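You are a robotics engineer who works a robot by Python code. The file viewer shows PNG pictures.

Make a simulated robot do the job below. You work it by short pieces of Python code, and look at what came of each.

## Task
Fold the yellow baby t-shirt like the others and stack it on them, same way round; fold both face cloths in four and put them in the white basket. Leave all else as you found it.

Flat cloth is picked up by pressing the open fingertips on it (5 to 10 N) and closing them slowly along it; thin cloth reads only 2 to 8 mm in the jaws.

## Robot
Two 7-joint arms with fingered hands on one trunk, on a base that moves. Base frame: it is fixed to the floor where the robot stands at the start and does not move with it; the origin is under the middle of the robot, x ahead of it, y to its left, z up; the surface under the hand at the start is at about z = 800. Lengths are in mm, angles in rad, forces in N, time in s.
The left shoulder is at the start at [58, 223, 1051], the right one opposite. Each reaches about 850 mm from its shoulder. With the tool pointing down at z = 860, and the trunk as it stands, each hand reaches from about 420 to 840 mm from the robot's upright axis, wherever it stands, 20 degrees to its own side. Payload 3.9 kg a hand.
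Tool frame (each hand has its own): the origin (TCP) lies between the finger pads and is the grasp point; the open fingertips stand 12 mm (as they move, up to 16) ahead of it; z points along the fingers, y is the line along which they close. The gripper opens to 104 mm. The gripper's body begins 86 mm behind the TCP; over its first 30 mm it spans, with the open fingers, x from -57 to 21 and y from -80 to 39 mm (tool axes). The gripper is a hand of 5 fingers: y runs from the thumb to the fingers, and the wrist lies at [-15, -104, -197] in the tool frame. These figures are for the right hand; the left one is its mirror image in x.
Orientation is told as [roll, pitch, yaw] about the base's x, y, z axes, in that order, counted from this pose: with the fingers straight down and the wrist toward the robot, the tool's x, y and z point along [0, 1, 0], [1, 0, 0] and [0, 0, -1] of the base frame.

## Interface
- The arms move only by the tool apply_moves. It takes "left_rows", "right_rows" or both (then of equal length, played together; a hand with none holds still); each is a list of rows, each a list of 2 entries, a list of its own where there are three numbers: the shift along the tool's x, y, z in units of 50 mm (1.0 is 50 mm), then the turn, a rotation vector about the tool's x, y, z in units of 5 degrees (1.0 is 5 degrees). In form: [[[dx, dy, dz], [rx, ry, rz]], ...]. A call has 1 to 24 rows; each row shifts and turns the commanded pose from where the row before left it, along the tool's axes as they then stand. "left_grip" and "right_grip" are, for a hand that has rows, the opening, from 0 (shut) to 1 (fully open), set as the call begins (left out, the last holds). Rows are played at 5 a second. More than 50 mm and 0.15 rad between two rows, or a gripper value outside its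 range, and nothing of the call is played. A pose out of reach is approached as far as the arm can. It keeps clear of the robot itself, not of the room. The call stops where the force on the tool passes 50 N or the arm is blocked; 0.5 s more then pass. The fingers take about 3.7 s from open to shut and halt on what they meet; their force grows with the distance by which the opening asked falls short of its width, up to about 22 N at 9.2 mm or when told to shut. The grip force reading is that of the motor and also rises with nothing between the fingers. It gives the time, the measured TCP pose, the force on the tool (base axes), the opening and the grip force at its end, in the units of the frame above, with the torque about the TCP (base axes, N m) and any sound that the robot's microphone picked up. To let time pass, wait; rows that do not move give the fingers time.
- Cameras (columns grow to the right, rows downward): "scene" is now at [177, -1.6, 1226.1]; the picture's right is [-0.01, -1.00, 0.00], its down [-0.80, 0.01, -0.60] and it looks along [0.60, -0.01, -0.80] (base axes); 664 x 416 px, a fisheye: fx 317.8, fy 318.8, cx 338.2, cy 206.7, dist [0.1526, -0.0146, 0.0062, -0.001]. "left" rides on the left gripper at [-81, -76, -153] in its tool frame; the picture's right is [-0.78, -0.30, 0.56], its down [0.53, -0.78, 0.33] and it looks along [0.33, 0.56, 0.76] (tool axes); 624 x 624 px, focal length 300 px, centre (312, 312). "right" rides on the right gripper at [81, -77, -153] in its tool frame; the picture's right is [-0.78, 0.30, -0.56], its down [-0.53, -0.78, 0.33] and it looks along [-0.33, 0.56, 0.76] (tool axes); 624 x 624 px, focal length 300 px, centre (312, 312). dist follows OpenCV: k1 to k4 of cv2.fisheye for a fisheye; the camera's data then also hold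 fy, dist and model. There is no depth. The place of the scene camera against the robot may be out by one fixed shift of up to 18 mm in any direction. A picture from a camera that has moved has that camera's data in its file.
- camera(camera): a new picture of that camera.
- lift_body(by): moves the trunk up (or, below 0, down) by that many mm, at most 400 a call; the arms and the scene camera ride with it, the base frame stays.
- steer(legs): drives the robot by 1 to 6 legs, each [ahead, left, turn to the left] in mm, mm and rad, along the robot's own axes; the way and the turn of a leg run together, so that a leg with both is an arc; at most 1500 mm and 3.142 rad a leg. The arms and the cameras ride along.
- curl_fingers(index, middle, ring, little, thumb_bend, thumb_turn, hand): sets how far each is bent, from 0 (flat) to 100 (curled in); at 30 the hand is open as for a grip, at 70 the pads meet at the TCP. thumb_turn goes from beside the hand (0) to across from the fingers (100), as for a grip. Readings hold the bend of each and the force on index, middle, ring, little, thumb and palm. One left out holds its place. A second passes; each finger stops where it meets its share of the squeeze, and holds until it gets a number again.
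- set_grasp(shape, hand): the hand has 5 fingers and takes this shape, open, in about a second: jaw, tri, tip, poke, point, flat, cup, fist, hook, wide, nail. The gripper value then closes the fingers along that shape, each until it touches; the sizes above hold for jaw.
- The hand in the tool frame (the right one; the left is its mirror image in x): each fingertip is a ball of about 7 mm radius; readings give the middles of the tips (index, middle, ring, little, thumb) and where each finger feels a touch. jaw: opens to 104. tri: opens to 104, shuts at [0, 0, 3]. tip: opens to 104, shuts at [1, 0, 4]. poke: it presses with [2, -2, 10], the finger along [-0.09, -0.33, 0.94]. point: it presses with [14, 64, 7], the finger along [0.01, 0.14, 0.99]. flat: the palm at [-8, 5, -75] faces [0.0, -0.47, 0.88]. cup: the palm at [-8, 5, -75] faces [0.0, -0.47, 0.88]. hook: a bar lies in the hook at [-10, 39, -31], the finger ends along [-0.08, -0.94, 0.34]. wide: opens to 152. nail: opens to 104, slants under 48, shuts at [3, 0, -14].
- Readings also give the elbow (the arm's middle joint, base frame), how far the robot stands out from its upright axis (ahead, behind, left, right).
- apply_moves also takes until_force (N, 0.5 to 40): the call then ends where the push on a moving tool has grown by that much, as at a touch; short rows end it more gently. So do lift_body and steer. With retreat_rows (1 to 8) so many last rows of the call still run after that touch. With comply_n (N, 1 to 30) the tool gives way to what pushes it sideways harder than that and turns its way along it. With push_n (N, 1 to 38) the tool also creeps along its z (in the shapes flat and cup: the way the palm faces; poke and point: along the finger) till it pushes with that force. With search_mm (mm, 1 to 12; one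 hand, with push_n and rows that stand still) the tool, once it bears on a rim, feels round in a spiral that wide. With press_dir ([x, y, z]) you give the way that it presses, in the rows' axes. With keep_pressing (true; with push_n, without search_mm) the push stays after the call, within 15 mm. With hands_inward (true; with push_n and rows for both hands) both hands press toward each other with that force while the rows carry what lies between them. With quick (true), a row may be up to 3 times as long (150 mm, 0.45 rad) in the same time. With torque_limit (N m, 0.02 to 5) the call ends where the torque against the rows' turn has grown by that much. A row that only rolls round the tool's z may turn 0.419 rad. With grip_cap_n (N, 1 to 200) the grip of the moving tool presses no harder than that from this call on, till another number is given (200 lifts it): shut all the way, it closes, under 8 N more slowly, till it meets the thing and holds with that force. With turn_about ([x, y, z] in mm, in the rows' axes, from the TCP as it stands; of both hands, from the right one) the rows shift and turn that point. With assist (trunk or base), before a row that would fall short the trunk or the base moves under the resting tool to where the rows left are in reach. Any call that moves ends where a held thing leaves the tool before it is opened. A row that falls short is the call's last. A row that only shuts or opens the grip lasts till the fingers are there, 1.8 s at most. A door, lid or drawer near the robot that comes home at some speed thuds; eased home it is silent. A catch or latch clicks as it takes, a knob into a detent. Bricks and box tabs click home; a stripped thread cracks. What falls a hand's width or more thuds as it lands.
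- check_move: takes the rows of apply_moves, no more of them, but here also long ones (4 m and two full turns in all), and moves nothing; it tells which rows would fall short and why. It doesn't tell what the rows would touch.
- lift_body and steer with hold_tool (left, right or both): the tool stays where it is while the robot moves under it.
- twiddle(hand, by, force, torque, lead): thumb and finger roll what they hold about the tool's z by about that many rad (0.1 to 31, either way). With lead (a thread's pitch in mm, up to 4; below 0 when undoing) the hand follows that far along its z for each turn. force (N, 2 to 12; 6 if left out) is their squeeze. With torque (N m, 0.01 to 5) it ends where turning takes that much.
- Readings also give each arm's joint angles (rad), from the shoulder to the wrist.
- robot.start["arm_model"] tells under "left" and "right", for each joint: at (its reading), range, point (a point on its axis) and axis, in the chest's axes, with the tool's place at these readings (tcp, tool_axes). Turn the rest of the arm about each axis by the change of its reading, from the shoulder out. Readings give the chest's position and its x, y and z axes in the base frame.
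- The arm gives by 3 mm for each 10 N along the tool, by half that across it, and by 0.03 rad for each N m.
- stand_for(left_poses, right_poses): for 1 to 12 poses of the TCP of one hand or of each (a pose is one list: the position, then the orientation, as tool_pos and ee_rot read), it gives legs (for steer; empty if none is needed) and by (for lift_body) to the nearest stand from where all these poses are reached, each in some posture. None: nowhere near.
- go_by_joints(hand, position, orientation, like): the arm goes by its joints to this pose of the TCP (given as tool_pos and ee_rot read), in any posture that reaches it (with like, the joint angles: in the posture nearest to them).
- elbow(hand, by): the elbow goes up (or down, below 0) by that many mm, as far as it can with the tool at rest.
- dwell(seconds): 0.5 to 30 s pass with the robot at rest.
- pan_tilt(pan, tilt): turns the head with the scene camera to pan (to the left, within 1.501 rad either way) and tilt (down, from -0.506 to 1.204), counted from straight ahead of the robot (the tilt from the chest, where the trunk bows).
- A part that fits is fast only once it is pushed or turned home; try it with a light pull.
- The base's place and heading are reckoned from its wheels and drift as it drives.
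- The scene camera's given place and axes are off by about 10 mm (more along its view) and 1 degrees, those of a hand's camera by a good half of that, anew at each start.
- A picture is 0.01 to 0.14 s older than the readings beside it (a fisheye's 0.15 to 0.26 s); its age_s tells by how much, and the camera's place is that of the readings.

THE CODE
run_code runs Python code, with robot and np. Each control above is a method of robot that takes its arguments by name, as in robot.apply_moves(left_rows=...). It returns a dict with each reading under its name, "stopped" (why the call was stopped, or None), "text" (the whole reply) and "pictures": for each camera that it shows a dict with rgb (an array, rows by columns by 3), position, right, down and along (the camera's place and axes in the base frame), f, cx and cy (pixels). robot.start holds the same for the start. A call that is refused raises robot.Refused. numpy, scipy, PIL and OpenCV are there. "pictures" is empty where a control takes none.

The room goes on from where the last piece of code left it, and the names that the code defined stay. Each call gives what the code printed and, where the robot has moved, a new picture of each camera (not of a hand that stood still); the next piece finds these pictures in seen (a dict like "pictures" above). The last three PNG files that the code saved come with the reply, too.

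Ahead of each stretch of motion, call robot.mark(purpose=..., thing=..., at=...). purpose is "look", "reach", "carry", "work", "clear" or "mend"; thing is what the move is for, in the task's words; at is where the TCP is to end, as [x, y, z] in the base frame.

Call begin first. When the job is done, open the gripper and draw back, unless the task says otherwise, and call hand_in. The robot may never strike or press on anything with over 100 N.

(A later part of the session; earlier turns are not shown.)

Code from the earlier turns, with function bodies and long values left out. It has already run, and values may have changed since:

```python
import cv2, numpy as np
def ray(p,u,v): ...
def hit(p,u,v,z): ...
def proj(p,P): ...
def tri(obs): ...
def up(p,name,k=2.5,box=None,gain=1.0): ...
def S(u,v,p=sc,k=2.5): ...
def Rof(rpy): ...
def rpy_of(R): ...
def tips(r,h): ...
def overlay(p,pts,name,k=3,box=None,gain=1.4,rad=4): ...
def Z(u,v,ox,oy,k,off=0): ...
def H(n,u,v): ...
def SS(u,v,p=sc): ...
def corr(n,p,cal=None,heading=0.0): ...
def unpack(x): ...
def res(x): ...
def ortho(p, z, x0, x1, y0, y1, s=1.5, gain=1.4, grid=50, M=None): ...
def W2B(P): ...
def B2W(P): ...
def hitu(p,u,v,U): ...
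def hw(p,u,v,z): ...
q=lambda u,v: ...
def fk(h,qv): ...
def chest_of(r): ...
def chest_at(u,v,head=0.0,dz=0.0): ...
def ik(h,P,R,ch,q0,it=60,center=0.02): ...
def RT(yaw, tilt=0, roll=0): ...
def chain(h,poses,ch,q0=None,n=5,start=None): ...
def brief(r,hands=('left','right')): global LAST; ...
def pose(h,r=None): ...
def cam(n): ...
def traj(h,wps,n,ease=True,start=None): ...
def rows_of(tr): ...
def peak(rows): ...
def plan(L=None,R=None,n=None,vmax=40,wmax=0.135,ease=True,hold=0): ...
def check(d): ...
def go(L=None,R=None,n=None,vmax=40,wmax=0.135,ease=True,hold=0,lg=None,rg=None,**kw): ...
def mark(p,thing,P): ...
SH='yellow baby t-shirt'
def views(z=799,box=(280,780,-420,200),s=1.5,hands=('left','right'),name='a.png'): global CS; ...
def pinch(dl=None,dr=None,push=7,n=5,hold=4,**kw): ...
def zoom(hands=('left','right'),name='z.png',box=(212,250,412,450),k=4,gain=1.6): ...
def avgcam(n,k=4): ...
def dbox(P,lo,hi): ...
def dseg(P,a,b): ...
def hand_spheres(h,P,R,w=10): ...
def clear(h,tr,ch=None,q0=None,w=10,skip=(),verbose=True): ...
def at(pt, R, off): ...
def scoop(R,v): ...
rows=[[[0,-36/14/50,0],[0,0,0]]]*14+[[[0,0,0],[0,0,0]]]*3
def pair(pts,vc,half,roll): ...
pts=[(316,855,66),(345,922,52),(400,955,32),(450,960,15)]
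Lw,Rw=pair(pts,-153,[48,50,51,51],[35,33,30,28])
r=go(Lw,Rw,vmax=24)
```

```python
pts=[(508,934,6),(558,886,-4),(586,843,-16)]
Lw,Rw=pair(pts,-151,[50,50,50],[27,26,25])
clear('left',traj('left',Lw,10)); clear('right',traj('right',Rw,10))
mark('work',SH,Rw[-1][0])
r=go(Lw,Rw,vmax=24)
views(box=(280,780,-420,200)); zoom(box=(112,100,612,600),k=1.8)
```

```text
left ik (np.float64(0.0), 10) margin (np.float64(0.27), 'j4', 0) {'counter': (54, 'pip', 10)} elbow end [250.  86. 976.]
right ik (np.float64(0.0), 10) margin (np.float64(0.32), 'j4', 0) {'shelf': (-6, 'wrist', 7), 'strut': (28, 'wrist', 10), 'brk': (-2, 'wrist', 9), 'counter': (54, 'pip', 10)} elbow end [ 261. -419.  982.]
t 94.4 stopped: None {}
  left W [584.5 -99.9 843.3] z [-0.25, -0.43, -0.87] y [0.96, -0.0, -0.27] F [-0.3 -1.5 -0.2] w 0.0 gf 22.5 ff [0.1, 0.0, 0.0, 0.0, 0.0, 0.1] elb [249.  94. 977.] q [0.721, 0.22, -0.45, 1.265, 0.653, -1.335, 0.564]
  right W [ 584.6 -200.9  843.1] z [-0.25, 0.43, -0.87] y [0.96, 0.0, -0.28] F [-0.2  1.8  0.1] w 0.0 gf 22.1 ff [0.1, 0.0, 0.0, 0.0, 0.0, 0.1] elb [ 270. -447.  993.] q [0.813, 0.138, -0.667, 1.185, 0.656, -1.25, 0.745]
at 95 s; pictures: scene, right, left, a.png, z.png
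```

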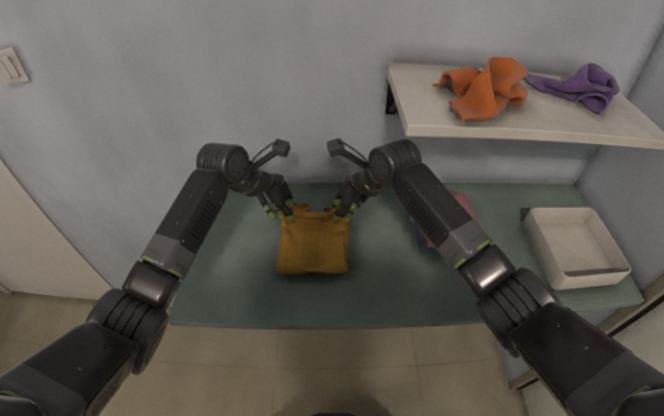

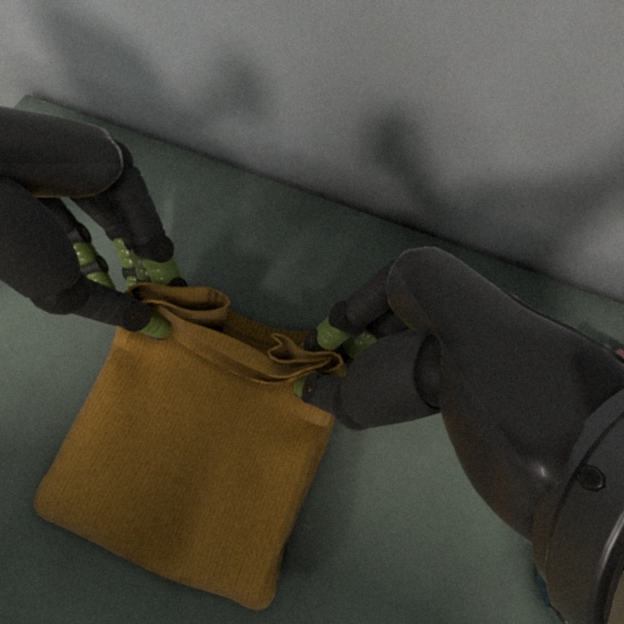

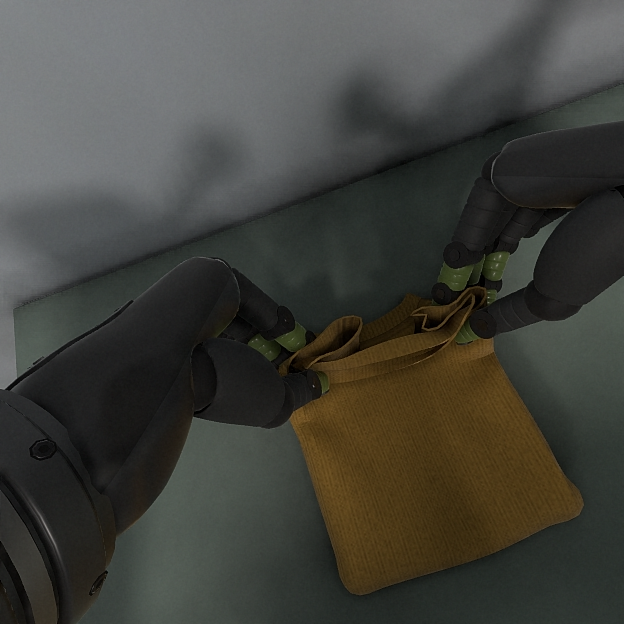

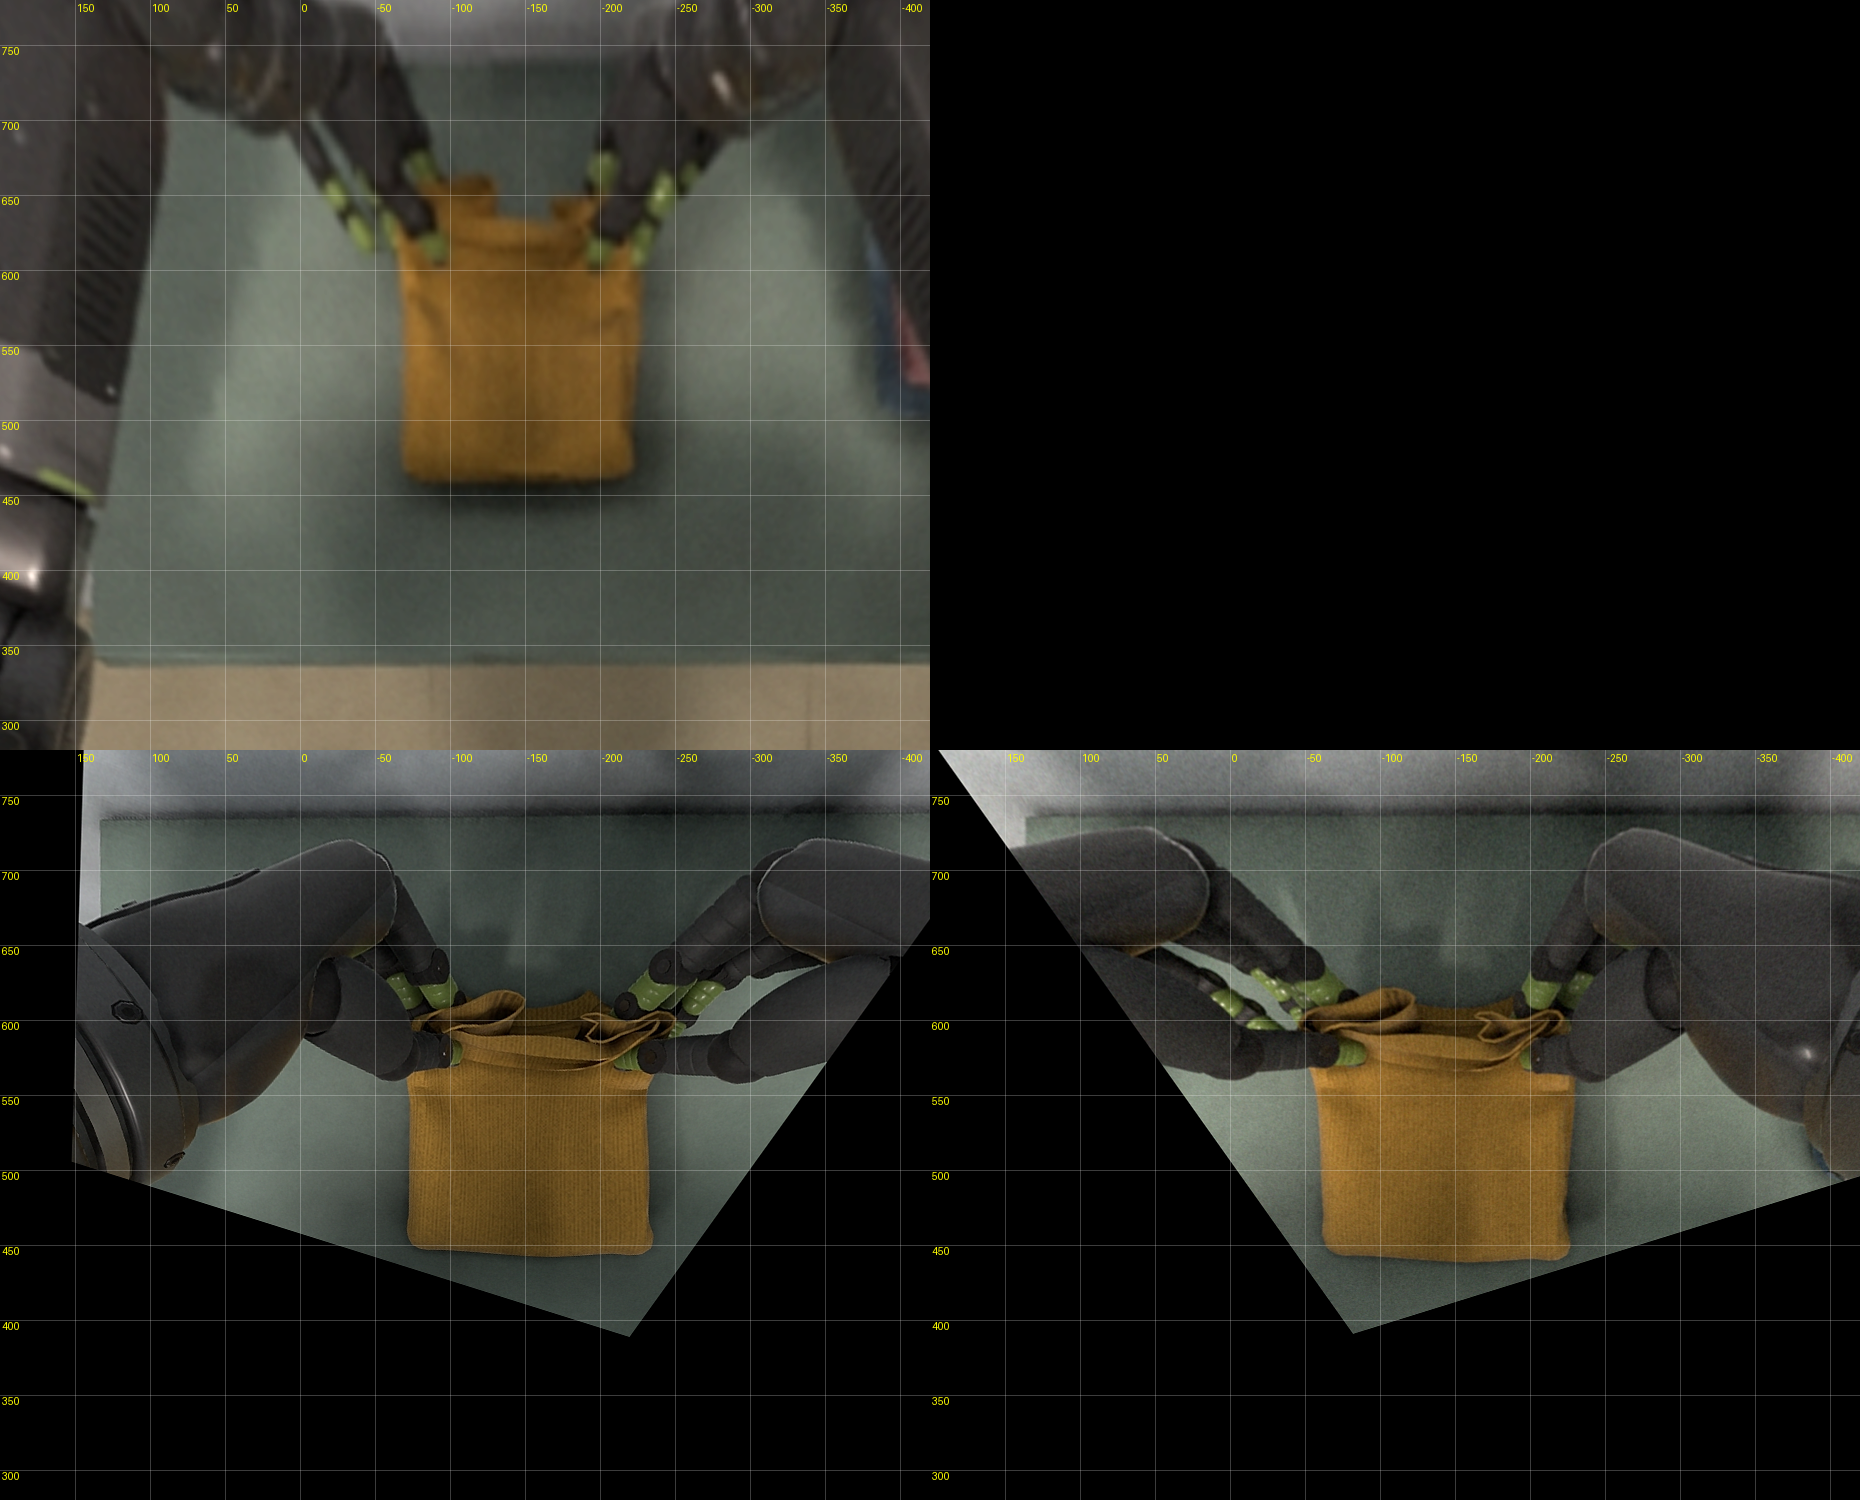

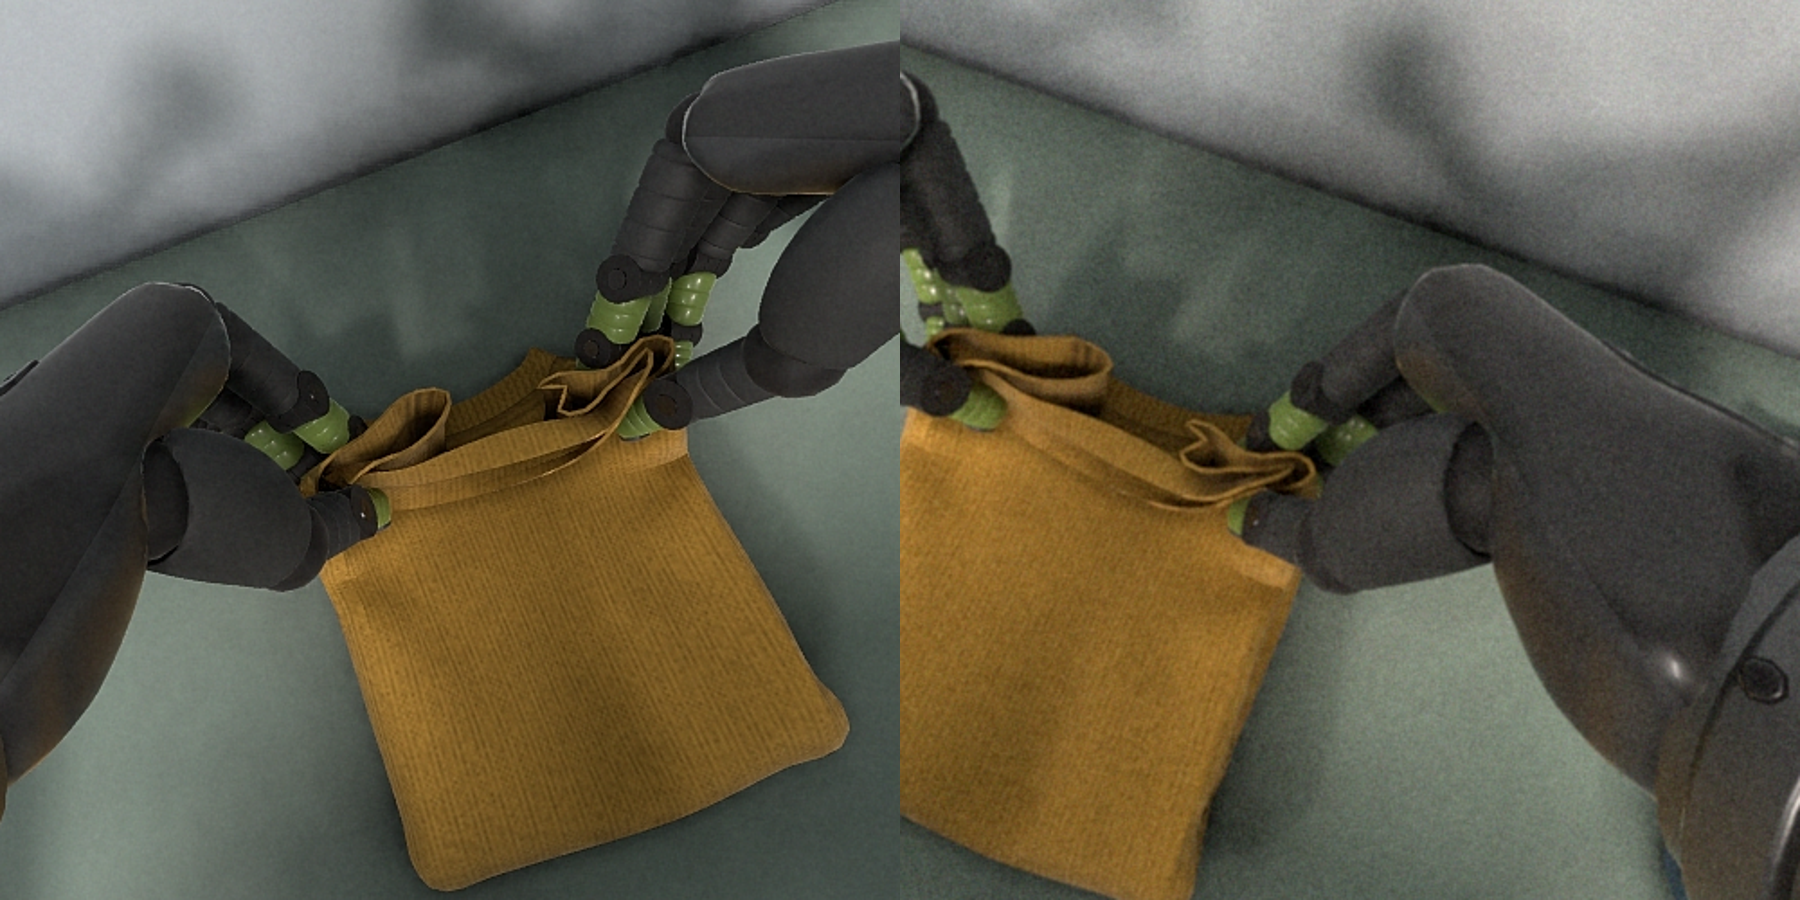

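```python
pts=[(592,840,-8),(600,842,0)]
Lw,Rw=pair(pts,-151,[50,50],[25,25])
clear('right',traj('right',Rw,6),w=40)
mark('clear',SH,Rw[-1][0])
r=go(Lw,Rw,n=7,lg=44,rg=44,ease=False)
zoom(box=(112,100,612,600),k=1.8)
Lw=[([604,-96,872],RT(-4,10,-25)),([540,-30,930],RT(-35,10,-12)),([490,40,950],RT(-60,10,0))]
Rw=[([604,-203,868],RT(4,14,22)),([550,-175,872],RT(45,16,8)),([502,-149,846],RT(90,0,0))]
clear('right',traj('right',Rw,14),w=90); clear('left',traj('left',Lw,14),w=44)
```

```text
right ik (np.float64(0.0), 6) margin (np.float64(0.54), 'j2', 0) {'shelf': (9, 'wrist', 0), 'strut': (29, 'wrist', 0), 'brk': (0, 'wrist', 0), 'counter': (51, 'pip', 0)} elbow end [ 245. -462.  970.]
t 97.0 stopped: None {}
  left W [ 599.8 -101.2  841.3] z [-0.0, -0.42, -0.91] y [1.0, -0.0, -0.0] F [-0.2 -0.4 -0.2] w 44.5 gf 0.1 ff [0.0, 0.0, 0.0, 0.0, 0.0, 0.0] elb [218. 103. 953.] q [0.6, 0.248, -0.452, 1.403, 0.538, -1.084, 0.539]
  right W [ 600.4 -201.9  841.8] z [-0.01, 0.42, -0.91] y [1.0, 0.0, -0.0] F [-0.5 -0.2 -0.1] w 43.2 gf 0.1 ff [0.0, 0.1, 0.0, 0.1, 0.0, 0.0] elb [ 244. -462.  970.] q [0.709, 0.183, -0.693, 1.33, 0.471, -1.03, 0.775]
right ik (np.float64(0.0), 14) margin (np.float64(0.58), 'j2', 0) {'shelf': (5, 'wrist', 11), 'strut': (51, 'wrist', 12), 'brk': (11, 'wrist', 11), 'counter': (54, 'thb2', 0)} elbow end [ 306. -471. 1049.]
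left ik (np.float64(0.0), 14) margin (np.float64(0.65), 'j2', 0) {'counter': (53, 'thb2', 0)} elbow end [ 166.  265. 1025.]
at 97 s; pictures: scene, right, left, z.png
```

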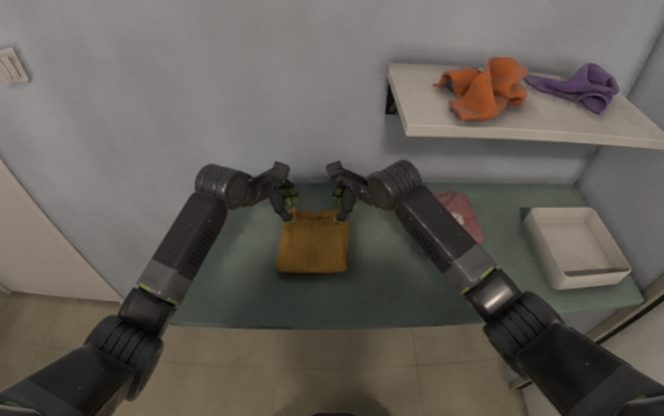

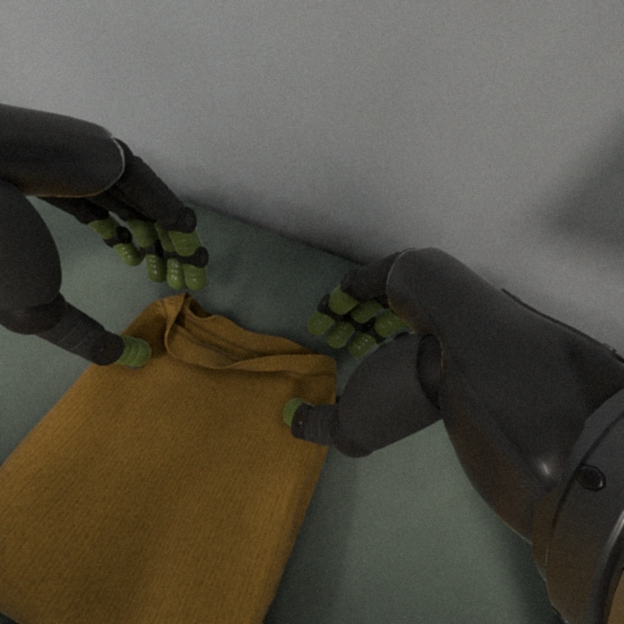

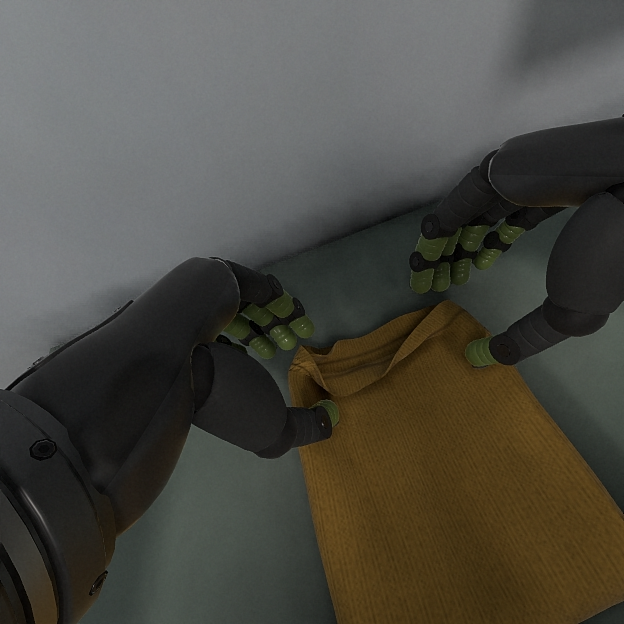

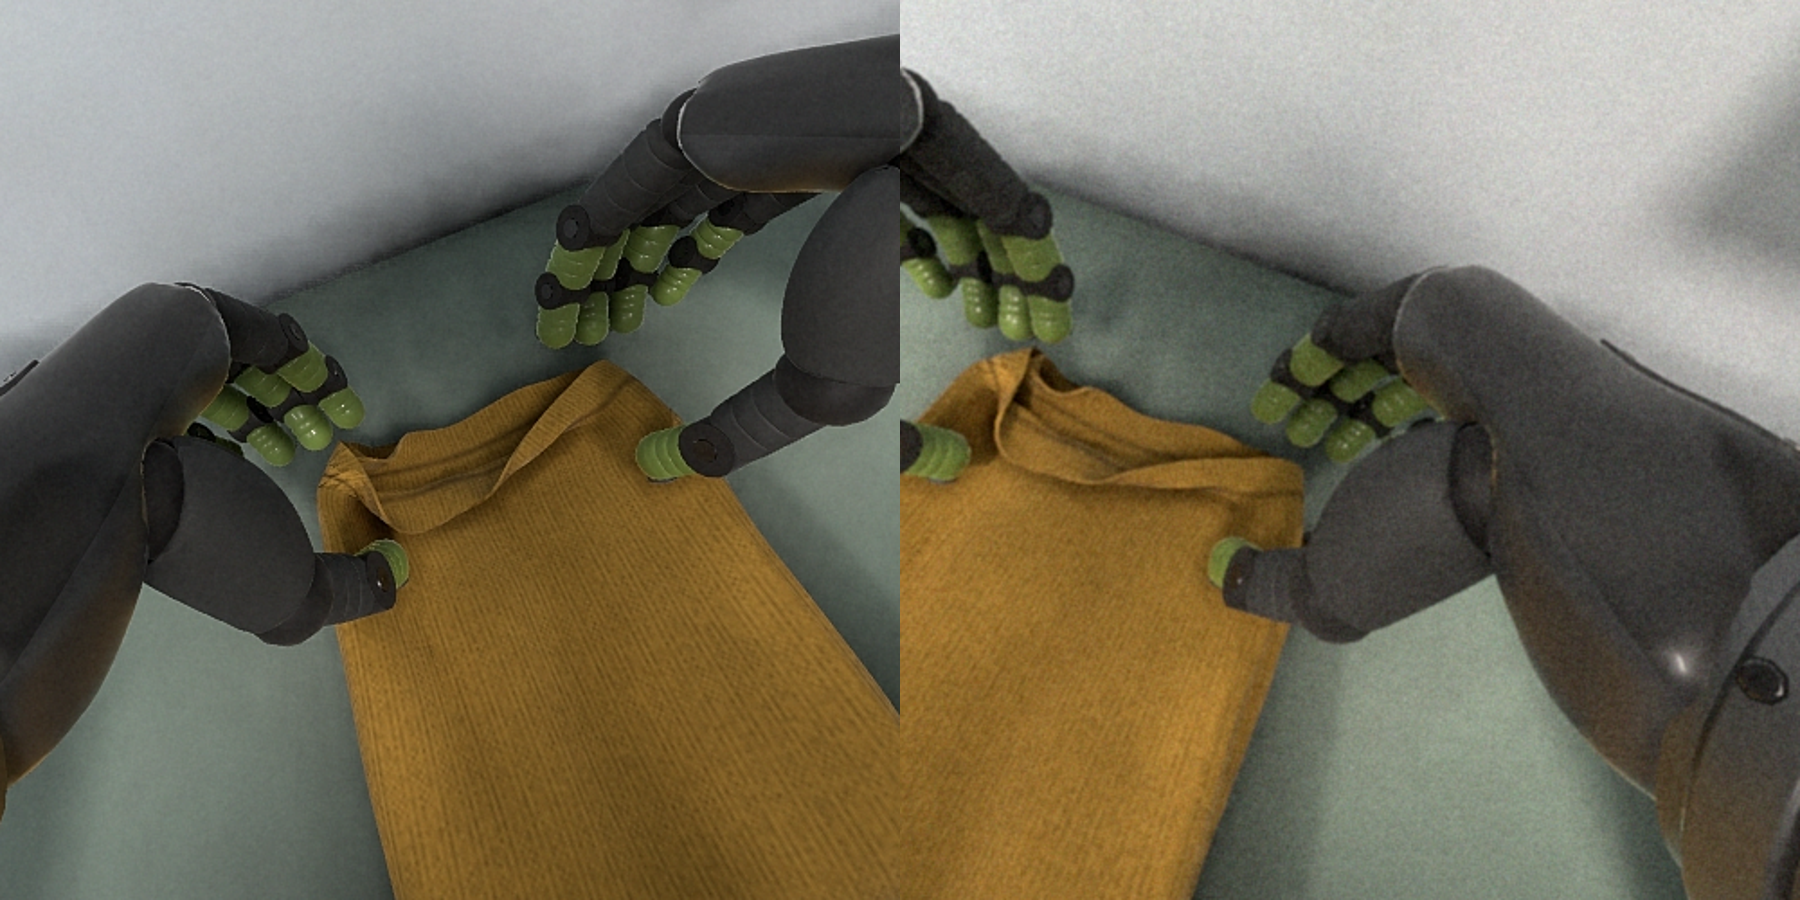

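```python
Lw=[([604,-96,872],RT(-4,10,-25),1),([540,-10,930],RT(-35,10,-12),2.2),([480,60,950],RT(-60,10,0),3.5)]
Rw=[([598,-203,864],RT(4,14,22),1),([525,-180,864],RT(40,14,10),2.2),([499,-148,840],RT(90,0,0),3.5)]
clear('right',traj('right',Rw,14),w=90); d=plan(Lw,Rw,vmax=30); check(d)
mark('reach',SH,Rw[-1][0])
r=go(Lw,Rw,vmax=30,rg=88)
views(z=812,box=(280,780,-560,60))
```

```text
right ik (np.float64(0.0), 14) margin (np.float64(0.58), 'j2', 0) {'shelf': (14, 'wrist', 12), 'brk': (22, 'wrist', 12), 'counter': (54, 'thb2', 0)} elbow end [ 305. -471. 1046.]
check: 22 rows [[23.88, 0.09], [16.12, 0.13]] every row is in reach
left fingertips at the last pose, as now bent (base frame): [[473.0, 126.0, 952.0], [486.0, 137.0, 952.0], [498.0, 148.0, 956.0], [509.0, 159.0, 968.0], [439.0, 174.0, 943.0]]
right fingertips at the last pose, as now bent (base frame): [[507.0, -19.0, 836.0], [523.0, -16.0, 836.0], [540.0, -12.0, 840.0], [553.0, -8.0, 853.0], [524.0, -76.0, 837.0]]
t 102.4 stopped: None {}
  left W [479.4  59.5 950.4] z [0.09, -0.15, -0.98] y [0.5, -0.85, 0.18] F [ 0.7 -0.2 -0.3] w 44.5 gf 0.0 ff [0.0, 0.0, 0.0, 0.1, 0.0, 0.0] elb [ 151.  276. 1028.] q [0.524, 0.859, -0.312, 1.77, 1.477, -1.276, -0.637]
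  right W [ 498.8 -147.2  840.1] z [0.0, 0.0, -1.0] y [0.0, 1.0, 0.0] F [-0.1 -0.4  0.4] w 88.3 gf 0.2 ff [0.0, 0.0, 0.1, 0.0, 0.1, 0.0] elb [ 300. -472. 1040.] q [1.011, 0.23, -1.152, 1.22, 1.408, -1.119, -0.81]
at 102 s; pictures: scene, right, left, a.png
```

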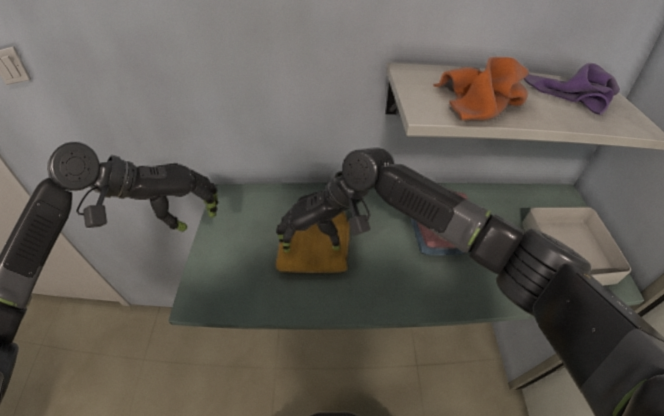

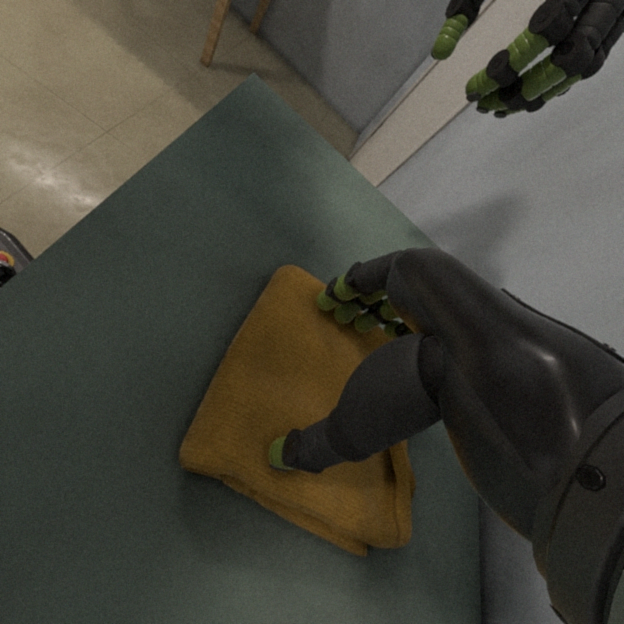

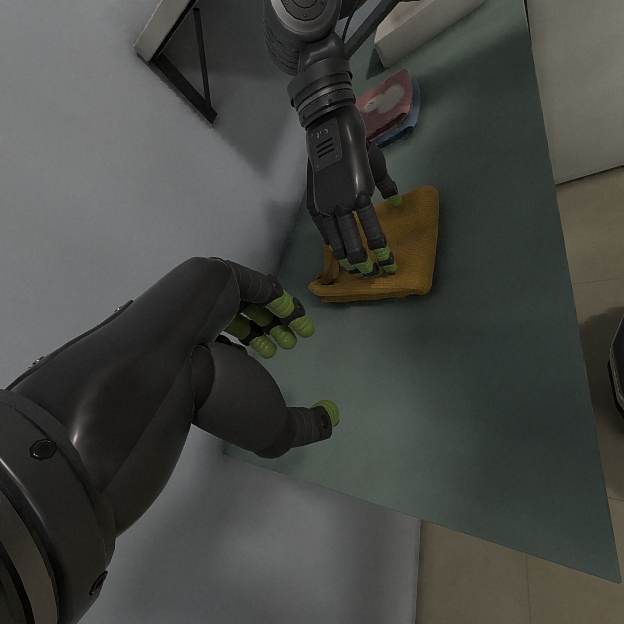

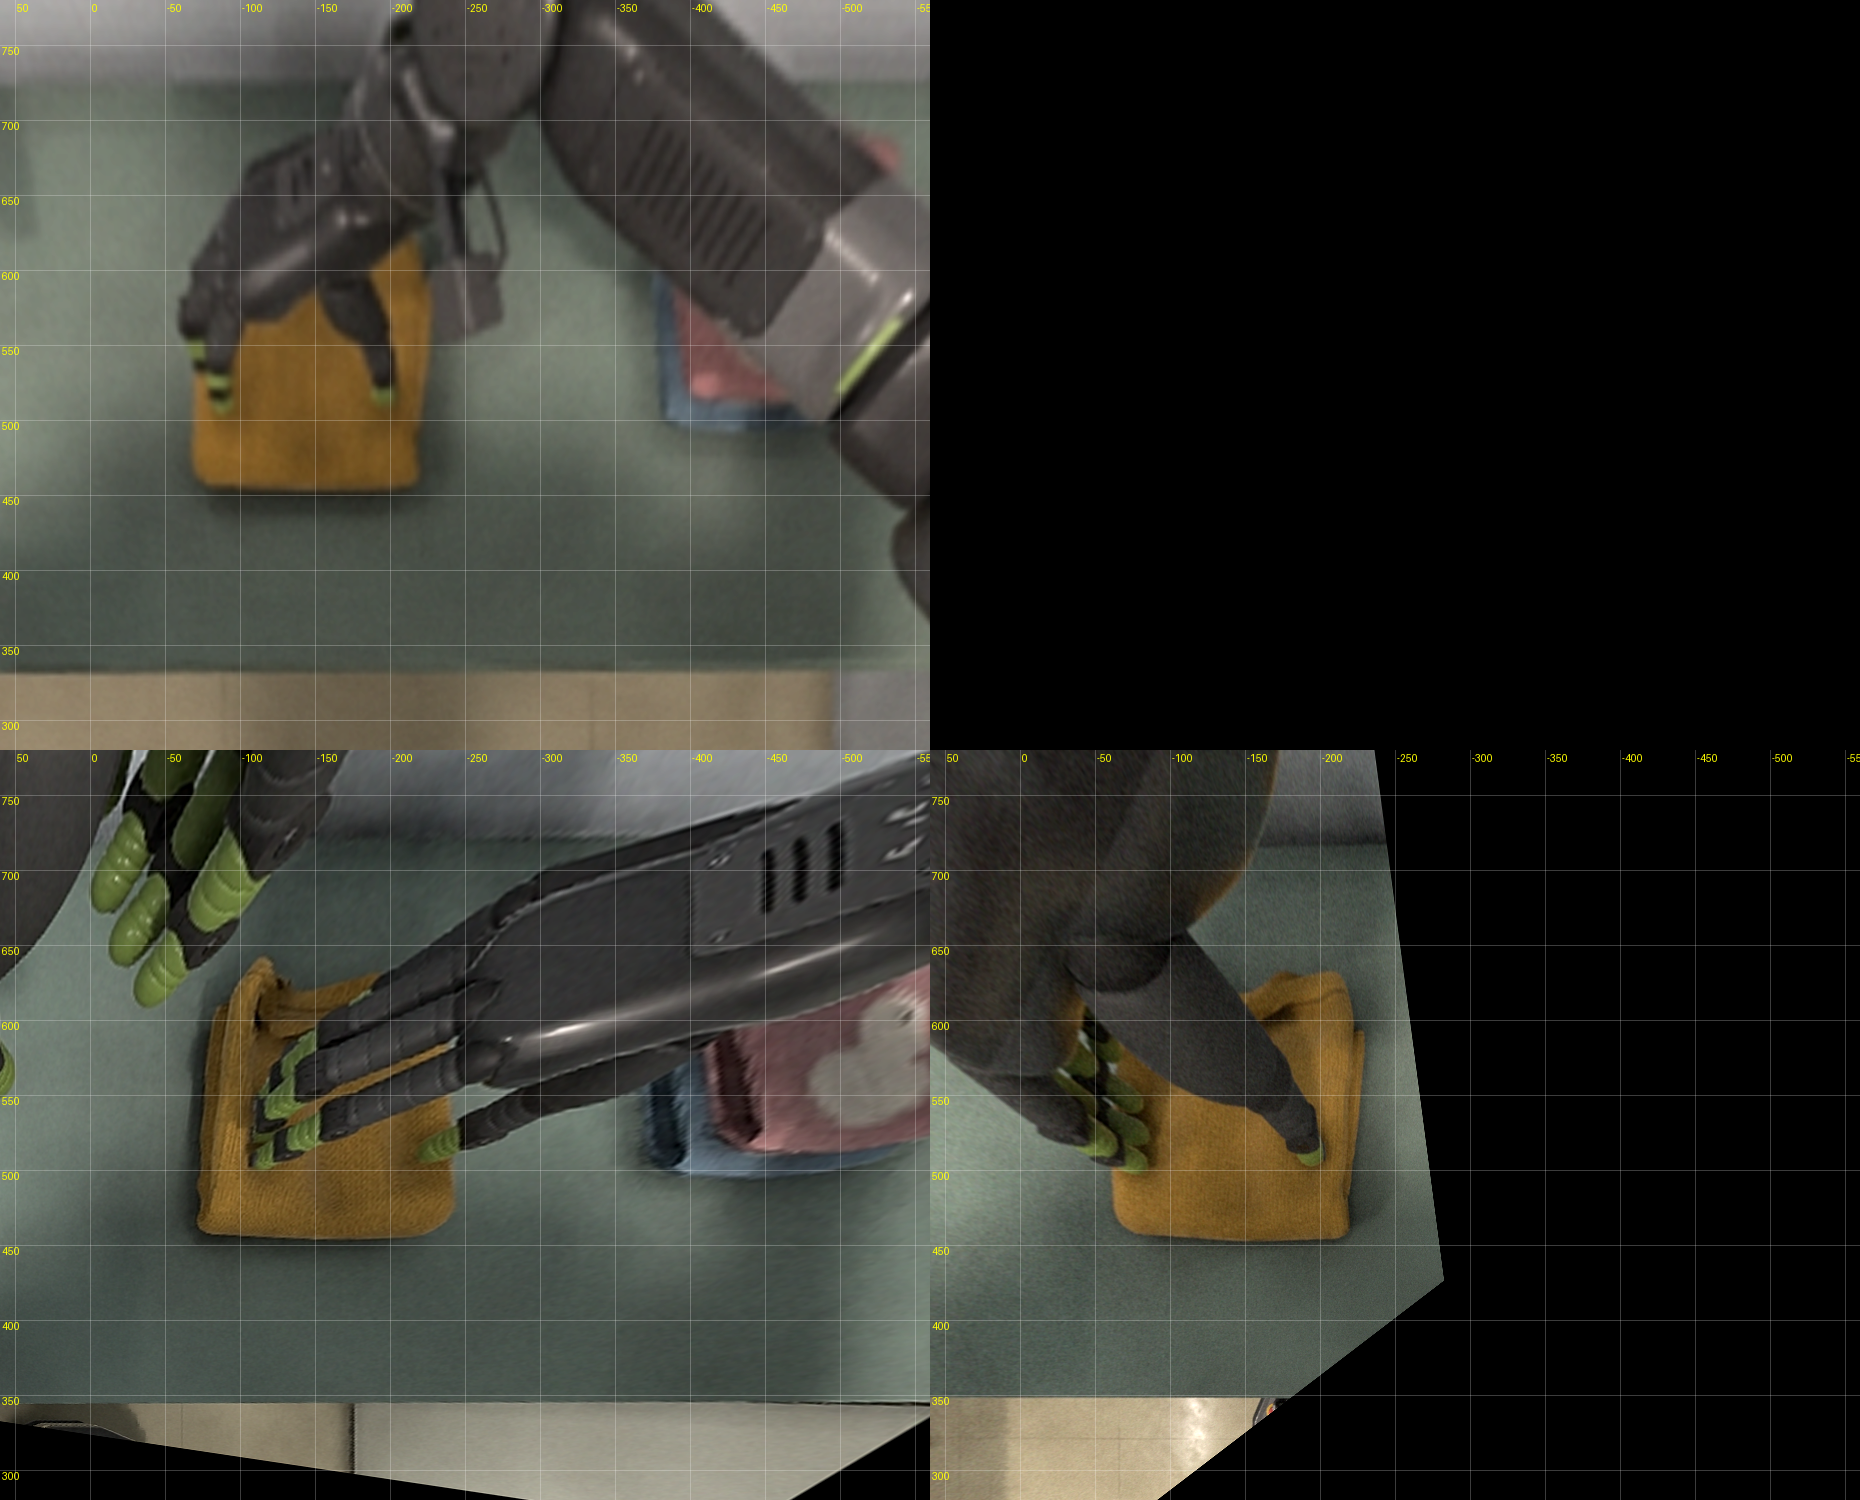

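```python
def seq(h,parts,q0=None,start=None,**kw):
    st=start or pose(h); qv=q0
    for wps,n in parts:
        tr=traj(h,wps,n,start=st); qv=clear(h,tr,q0=qv,**kw); st=tr[-1]; print('    q',np.round(qv,2).tolist())
    return qv
for rho,vc in ((15,-275),(25,-250)):
    print('rho',rho)
    seq('right',[([([357,vc,820],RT(90))],6),
      ([([350,vc,860],RT(70,10)),([280,vc,860],RT(25,50,rho*.7)),([280,vc,815],RT(0,72,rho)),([326,vc,815],RT(0,72,rho))],14),
      ([([370,vc,920],RT(0,45,rho)),([390,-240,985],RT(20,10,rho))],8),
      ([([370,-200,995],RT(90,0,rho)),([370,-230,995],RT(140,-25,rho)),([400,-330,990],RT(175,-70,rho)),([440,-420,988],RT(180,-90,rho))],24),
      ([([620,-452,980],RT(180,-92,rho))],8),
      ([([580,-452,910],RT(180,-80,rho)),([520,-452,855],RT(180,-62,rho))],8)])
```

```text
rho 15
right ik (np.float64(0.0), 6) margin (np.float64(0.61), 'j4', 6) {'shelf': (20, 'wrist', 1), 'brk': (27, 'wrist', 0), 'counter': (34, 'thb2', 6)} elbow end [ 198. -627. 1031.]
    q [0.75, 0.77, -1.15, 1.91, 1.35, -1.03, -0.67]
right ik (np.float64(0.0), 14) margin (np.float64(0.21), 'j4', 7) {'counter': (34, 'thb2', 0)} elbow end [-135. -417.  924.]
    q [-0.55, 0.03, -0.26, 1.67, -0.04, 0.8, 0.0]
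right ik (np.float64(0.0), 8) margin (np.float64(0.02), 'j4', 5) {'counter': (35, 'thb2', 1)} elbow end [ 122. -381.  898.]
    q [0.25, -0.08, -0.23, 2.37, 0.28, -1.8, 0.13]
right ik (np.float64(0.0), 24) margin (np.float64(0.1), 'j4', 24) {'shelf': (26, 'wrist', 9)} elbow end [ 274. -627. 1224.]
    q [1.69, 0.76, -2.21, 2.41, 0.35, -1.61, -0.99]
right ik (np.float64(0.0), 8) margin (np.float64(0.1), 'j4', 0) {'shelf': (21, 'wrist', 8)} elbow end [ 289. -607. 1230.]
    q [1.71, 0.69, -2.16, 1.79, 0.45, -1.1, -1.22]
right ik (np.float64(0.0), 8) margin (np.float64(0.32), 'j3', 8) {'shelf': (21, 'wrist', 0), 'counter': (34, 'pip', 8), 'stack': (8, 'pip', 7)} elbow end [ 293. -604. 1214.]
    q [1.65, 0.67, -2.24, 1.82, 0.9, -1.06, -1.46]
rho 25
right ik (np.float64(0.0), 6) margin (np.float64(0.62), 'j4', 6) {'shelf': (22, 'wrist', 1), 'brk': (27, 'wrist', 0), 'counter': (34, 'thb2', 6)} elbow end [ 210. -610. 1024.]
    q [0.77, 0.7, -1.17, 1.9, 1.3, -1.03, -0.61]
right ik (np.float64(0.0), 14) margin (np.float64(0.24), 'j4', 7) {'counter': (34, 'thb2', 0)} elbow end [-108. -464.  915.]
    q [-0.47, 0.18, -0.4, 1.65, 0.07, 0.8, 0.03]
right ik (np.float64(0.0), 8) margin (np.float64(0.07), 'j4', 5) {'counter': (34, 'thb2', 1)} elbow end [ 123. -441.  898.]
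    q [0.26, 0.1, -0.2, 2.34, 0.58, -1.66, 0.32]
right ik (np.float64(0.0), 24) margin (np.float64(0.12), 'j6', 14) {'shelf': (-7, 'wrist', 9), 'brk': (38, 'wrist', 9)} elbow end [ 307. -575. 1256.]
    q [1.79, 0.56, -2.29, 2.34, 0.57, -1.68, -0.74]
right ik (np.float64(0.0), 8) margin (np.float64(0.17), 'j4', 0) {'shelf': (8, 'wrist', 8), 'brk': (45, 'wrist', 8)} elbow end [ 312. -568. 1249.]
    q [1.76, 0.54, -2.25, 1.72, 0.59, -1.2, -1.06]
right ik (np.float64(0.0), 8) margin (np.float64(0.29), 'j3', 4) {'shelf': (8, 'wrist', 0), 'brk': (45, 'wrist', 0), 'counter': (31, 'pip', 8), 'stack': (2, 'pip', 7)} elbow end [ 314. -569. 1216.]
    q [1.65, 0.54, -2.27, 1.75, 0.99, -1.17, -1.32]
at 102 s; pictures: none, as the robot has not moved
```

```python
mark('carry',SH,[359,-270,820])
r=go(None,[([508,-147,823],RT(90))],n=3,hold=5,push_n=4)
z=pose('right')[0][2]; print(B2W(tips(r,'right')))
r=go(None,[([430,-208,z],RT(90)),([359,-270,z],RT(90))],n=20,push_n=4)
views(z=812,box=(260,760,-560,60))
```

```text
t 104.1 stopped: None {}
  right W [ 507.8 -146.4  820.4] z [-0.0, -0.01, -1.0] y [-0.0, 1.0, -0.0] F [-1.  -0.6  3.9] w 88.3 gf 0.1 ff [0.1, 0.0, 0.0, 0.1, 0.0, 0.0] elb [ 301. -458. 1037.] q [1.002, 0.187, -1.152, 1.114, 1.417, -1.108, -0.89]
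[[ 500.8  -95.9  817.1]
 [ 518.4  -95.5  815.8]
 [ 535.4  -95.5  820.1]
 [ 550.   -97.4  835.1]
 [ 507.8 -198.5  817.6]]
t 108.7 stopped: None {}
  right W [ 359.4 -269.4  820.2] z [0.01, 0.0, -1.0] y [0.0, 1.0, 0.0] F [0.5 0.5 4.1] w 84.2 gf 0.5 ff [0.0, 0.0, 0.0, 0.0, 0.1, 0.0] elb [ 198. -624. 1025.] q [0.735, 0.745, -1.126, 1.906, 1.323, -1.04, -0.654]
at 109 s; pictures: scene, right, a.png
```

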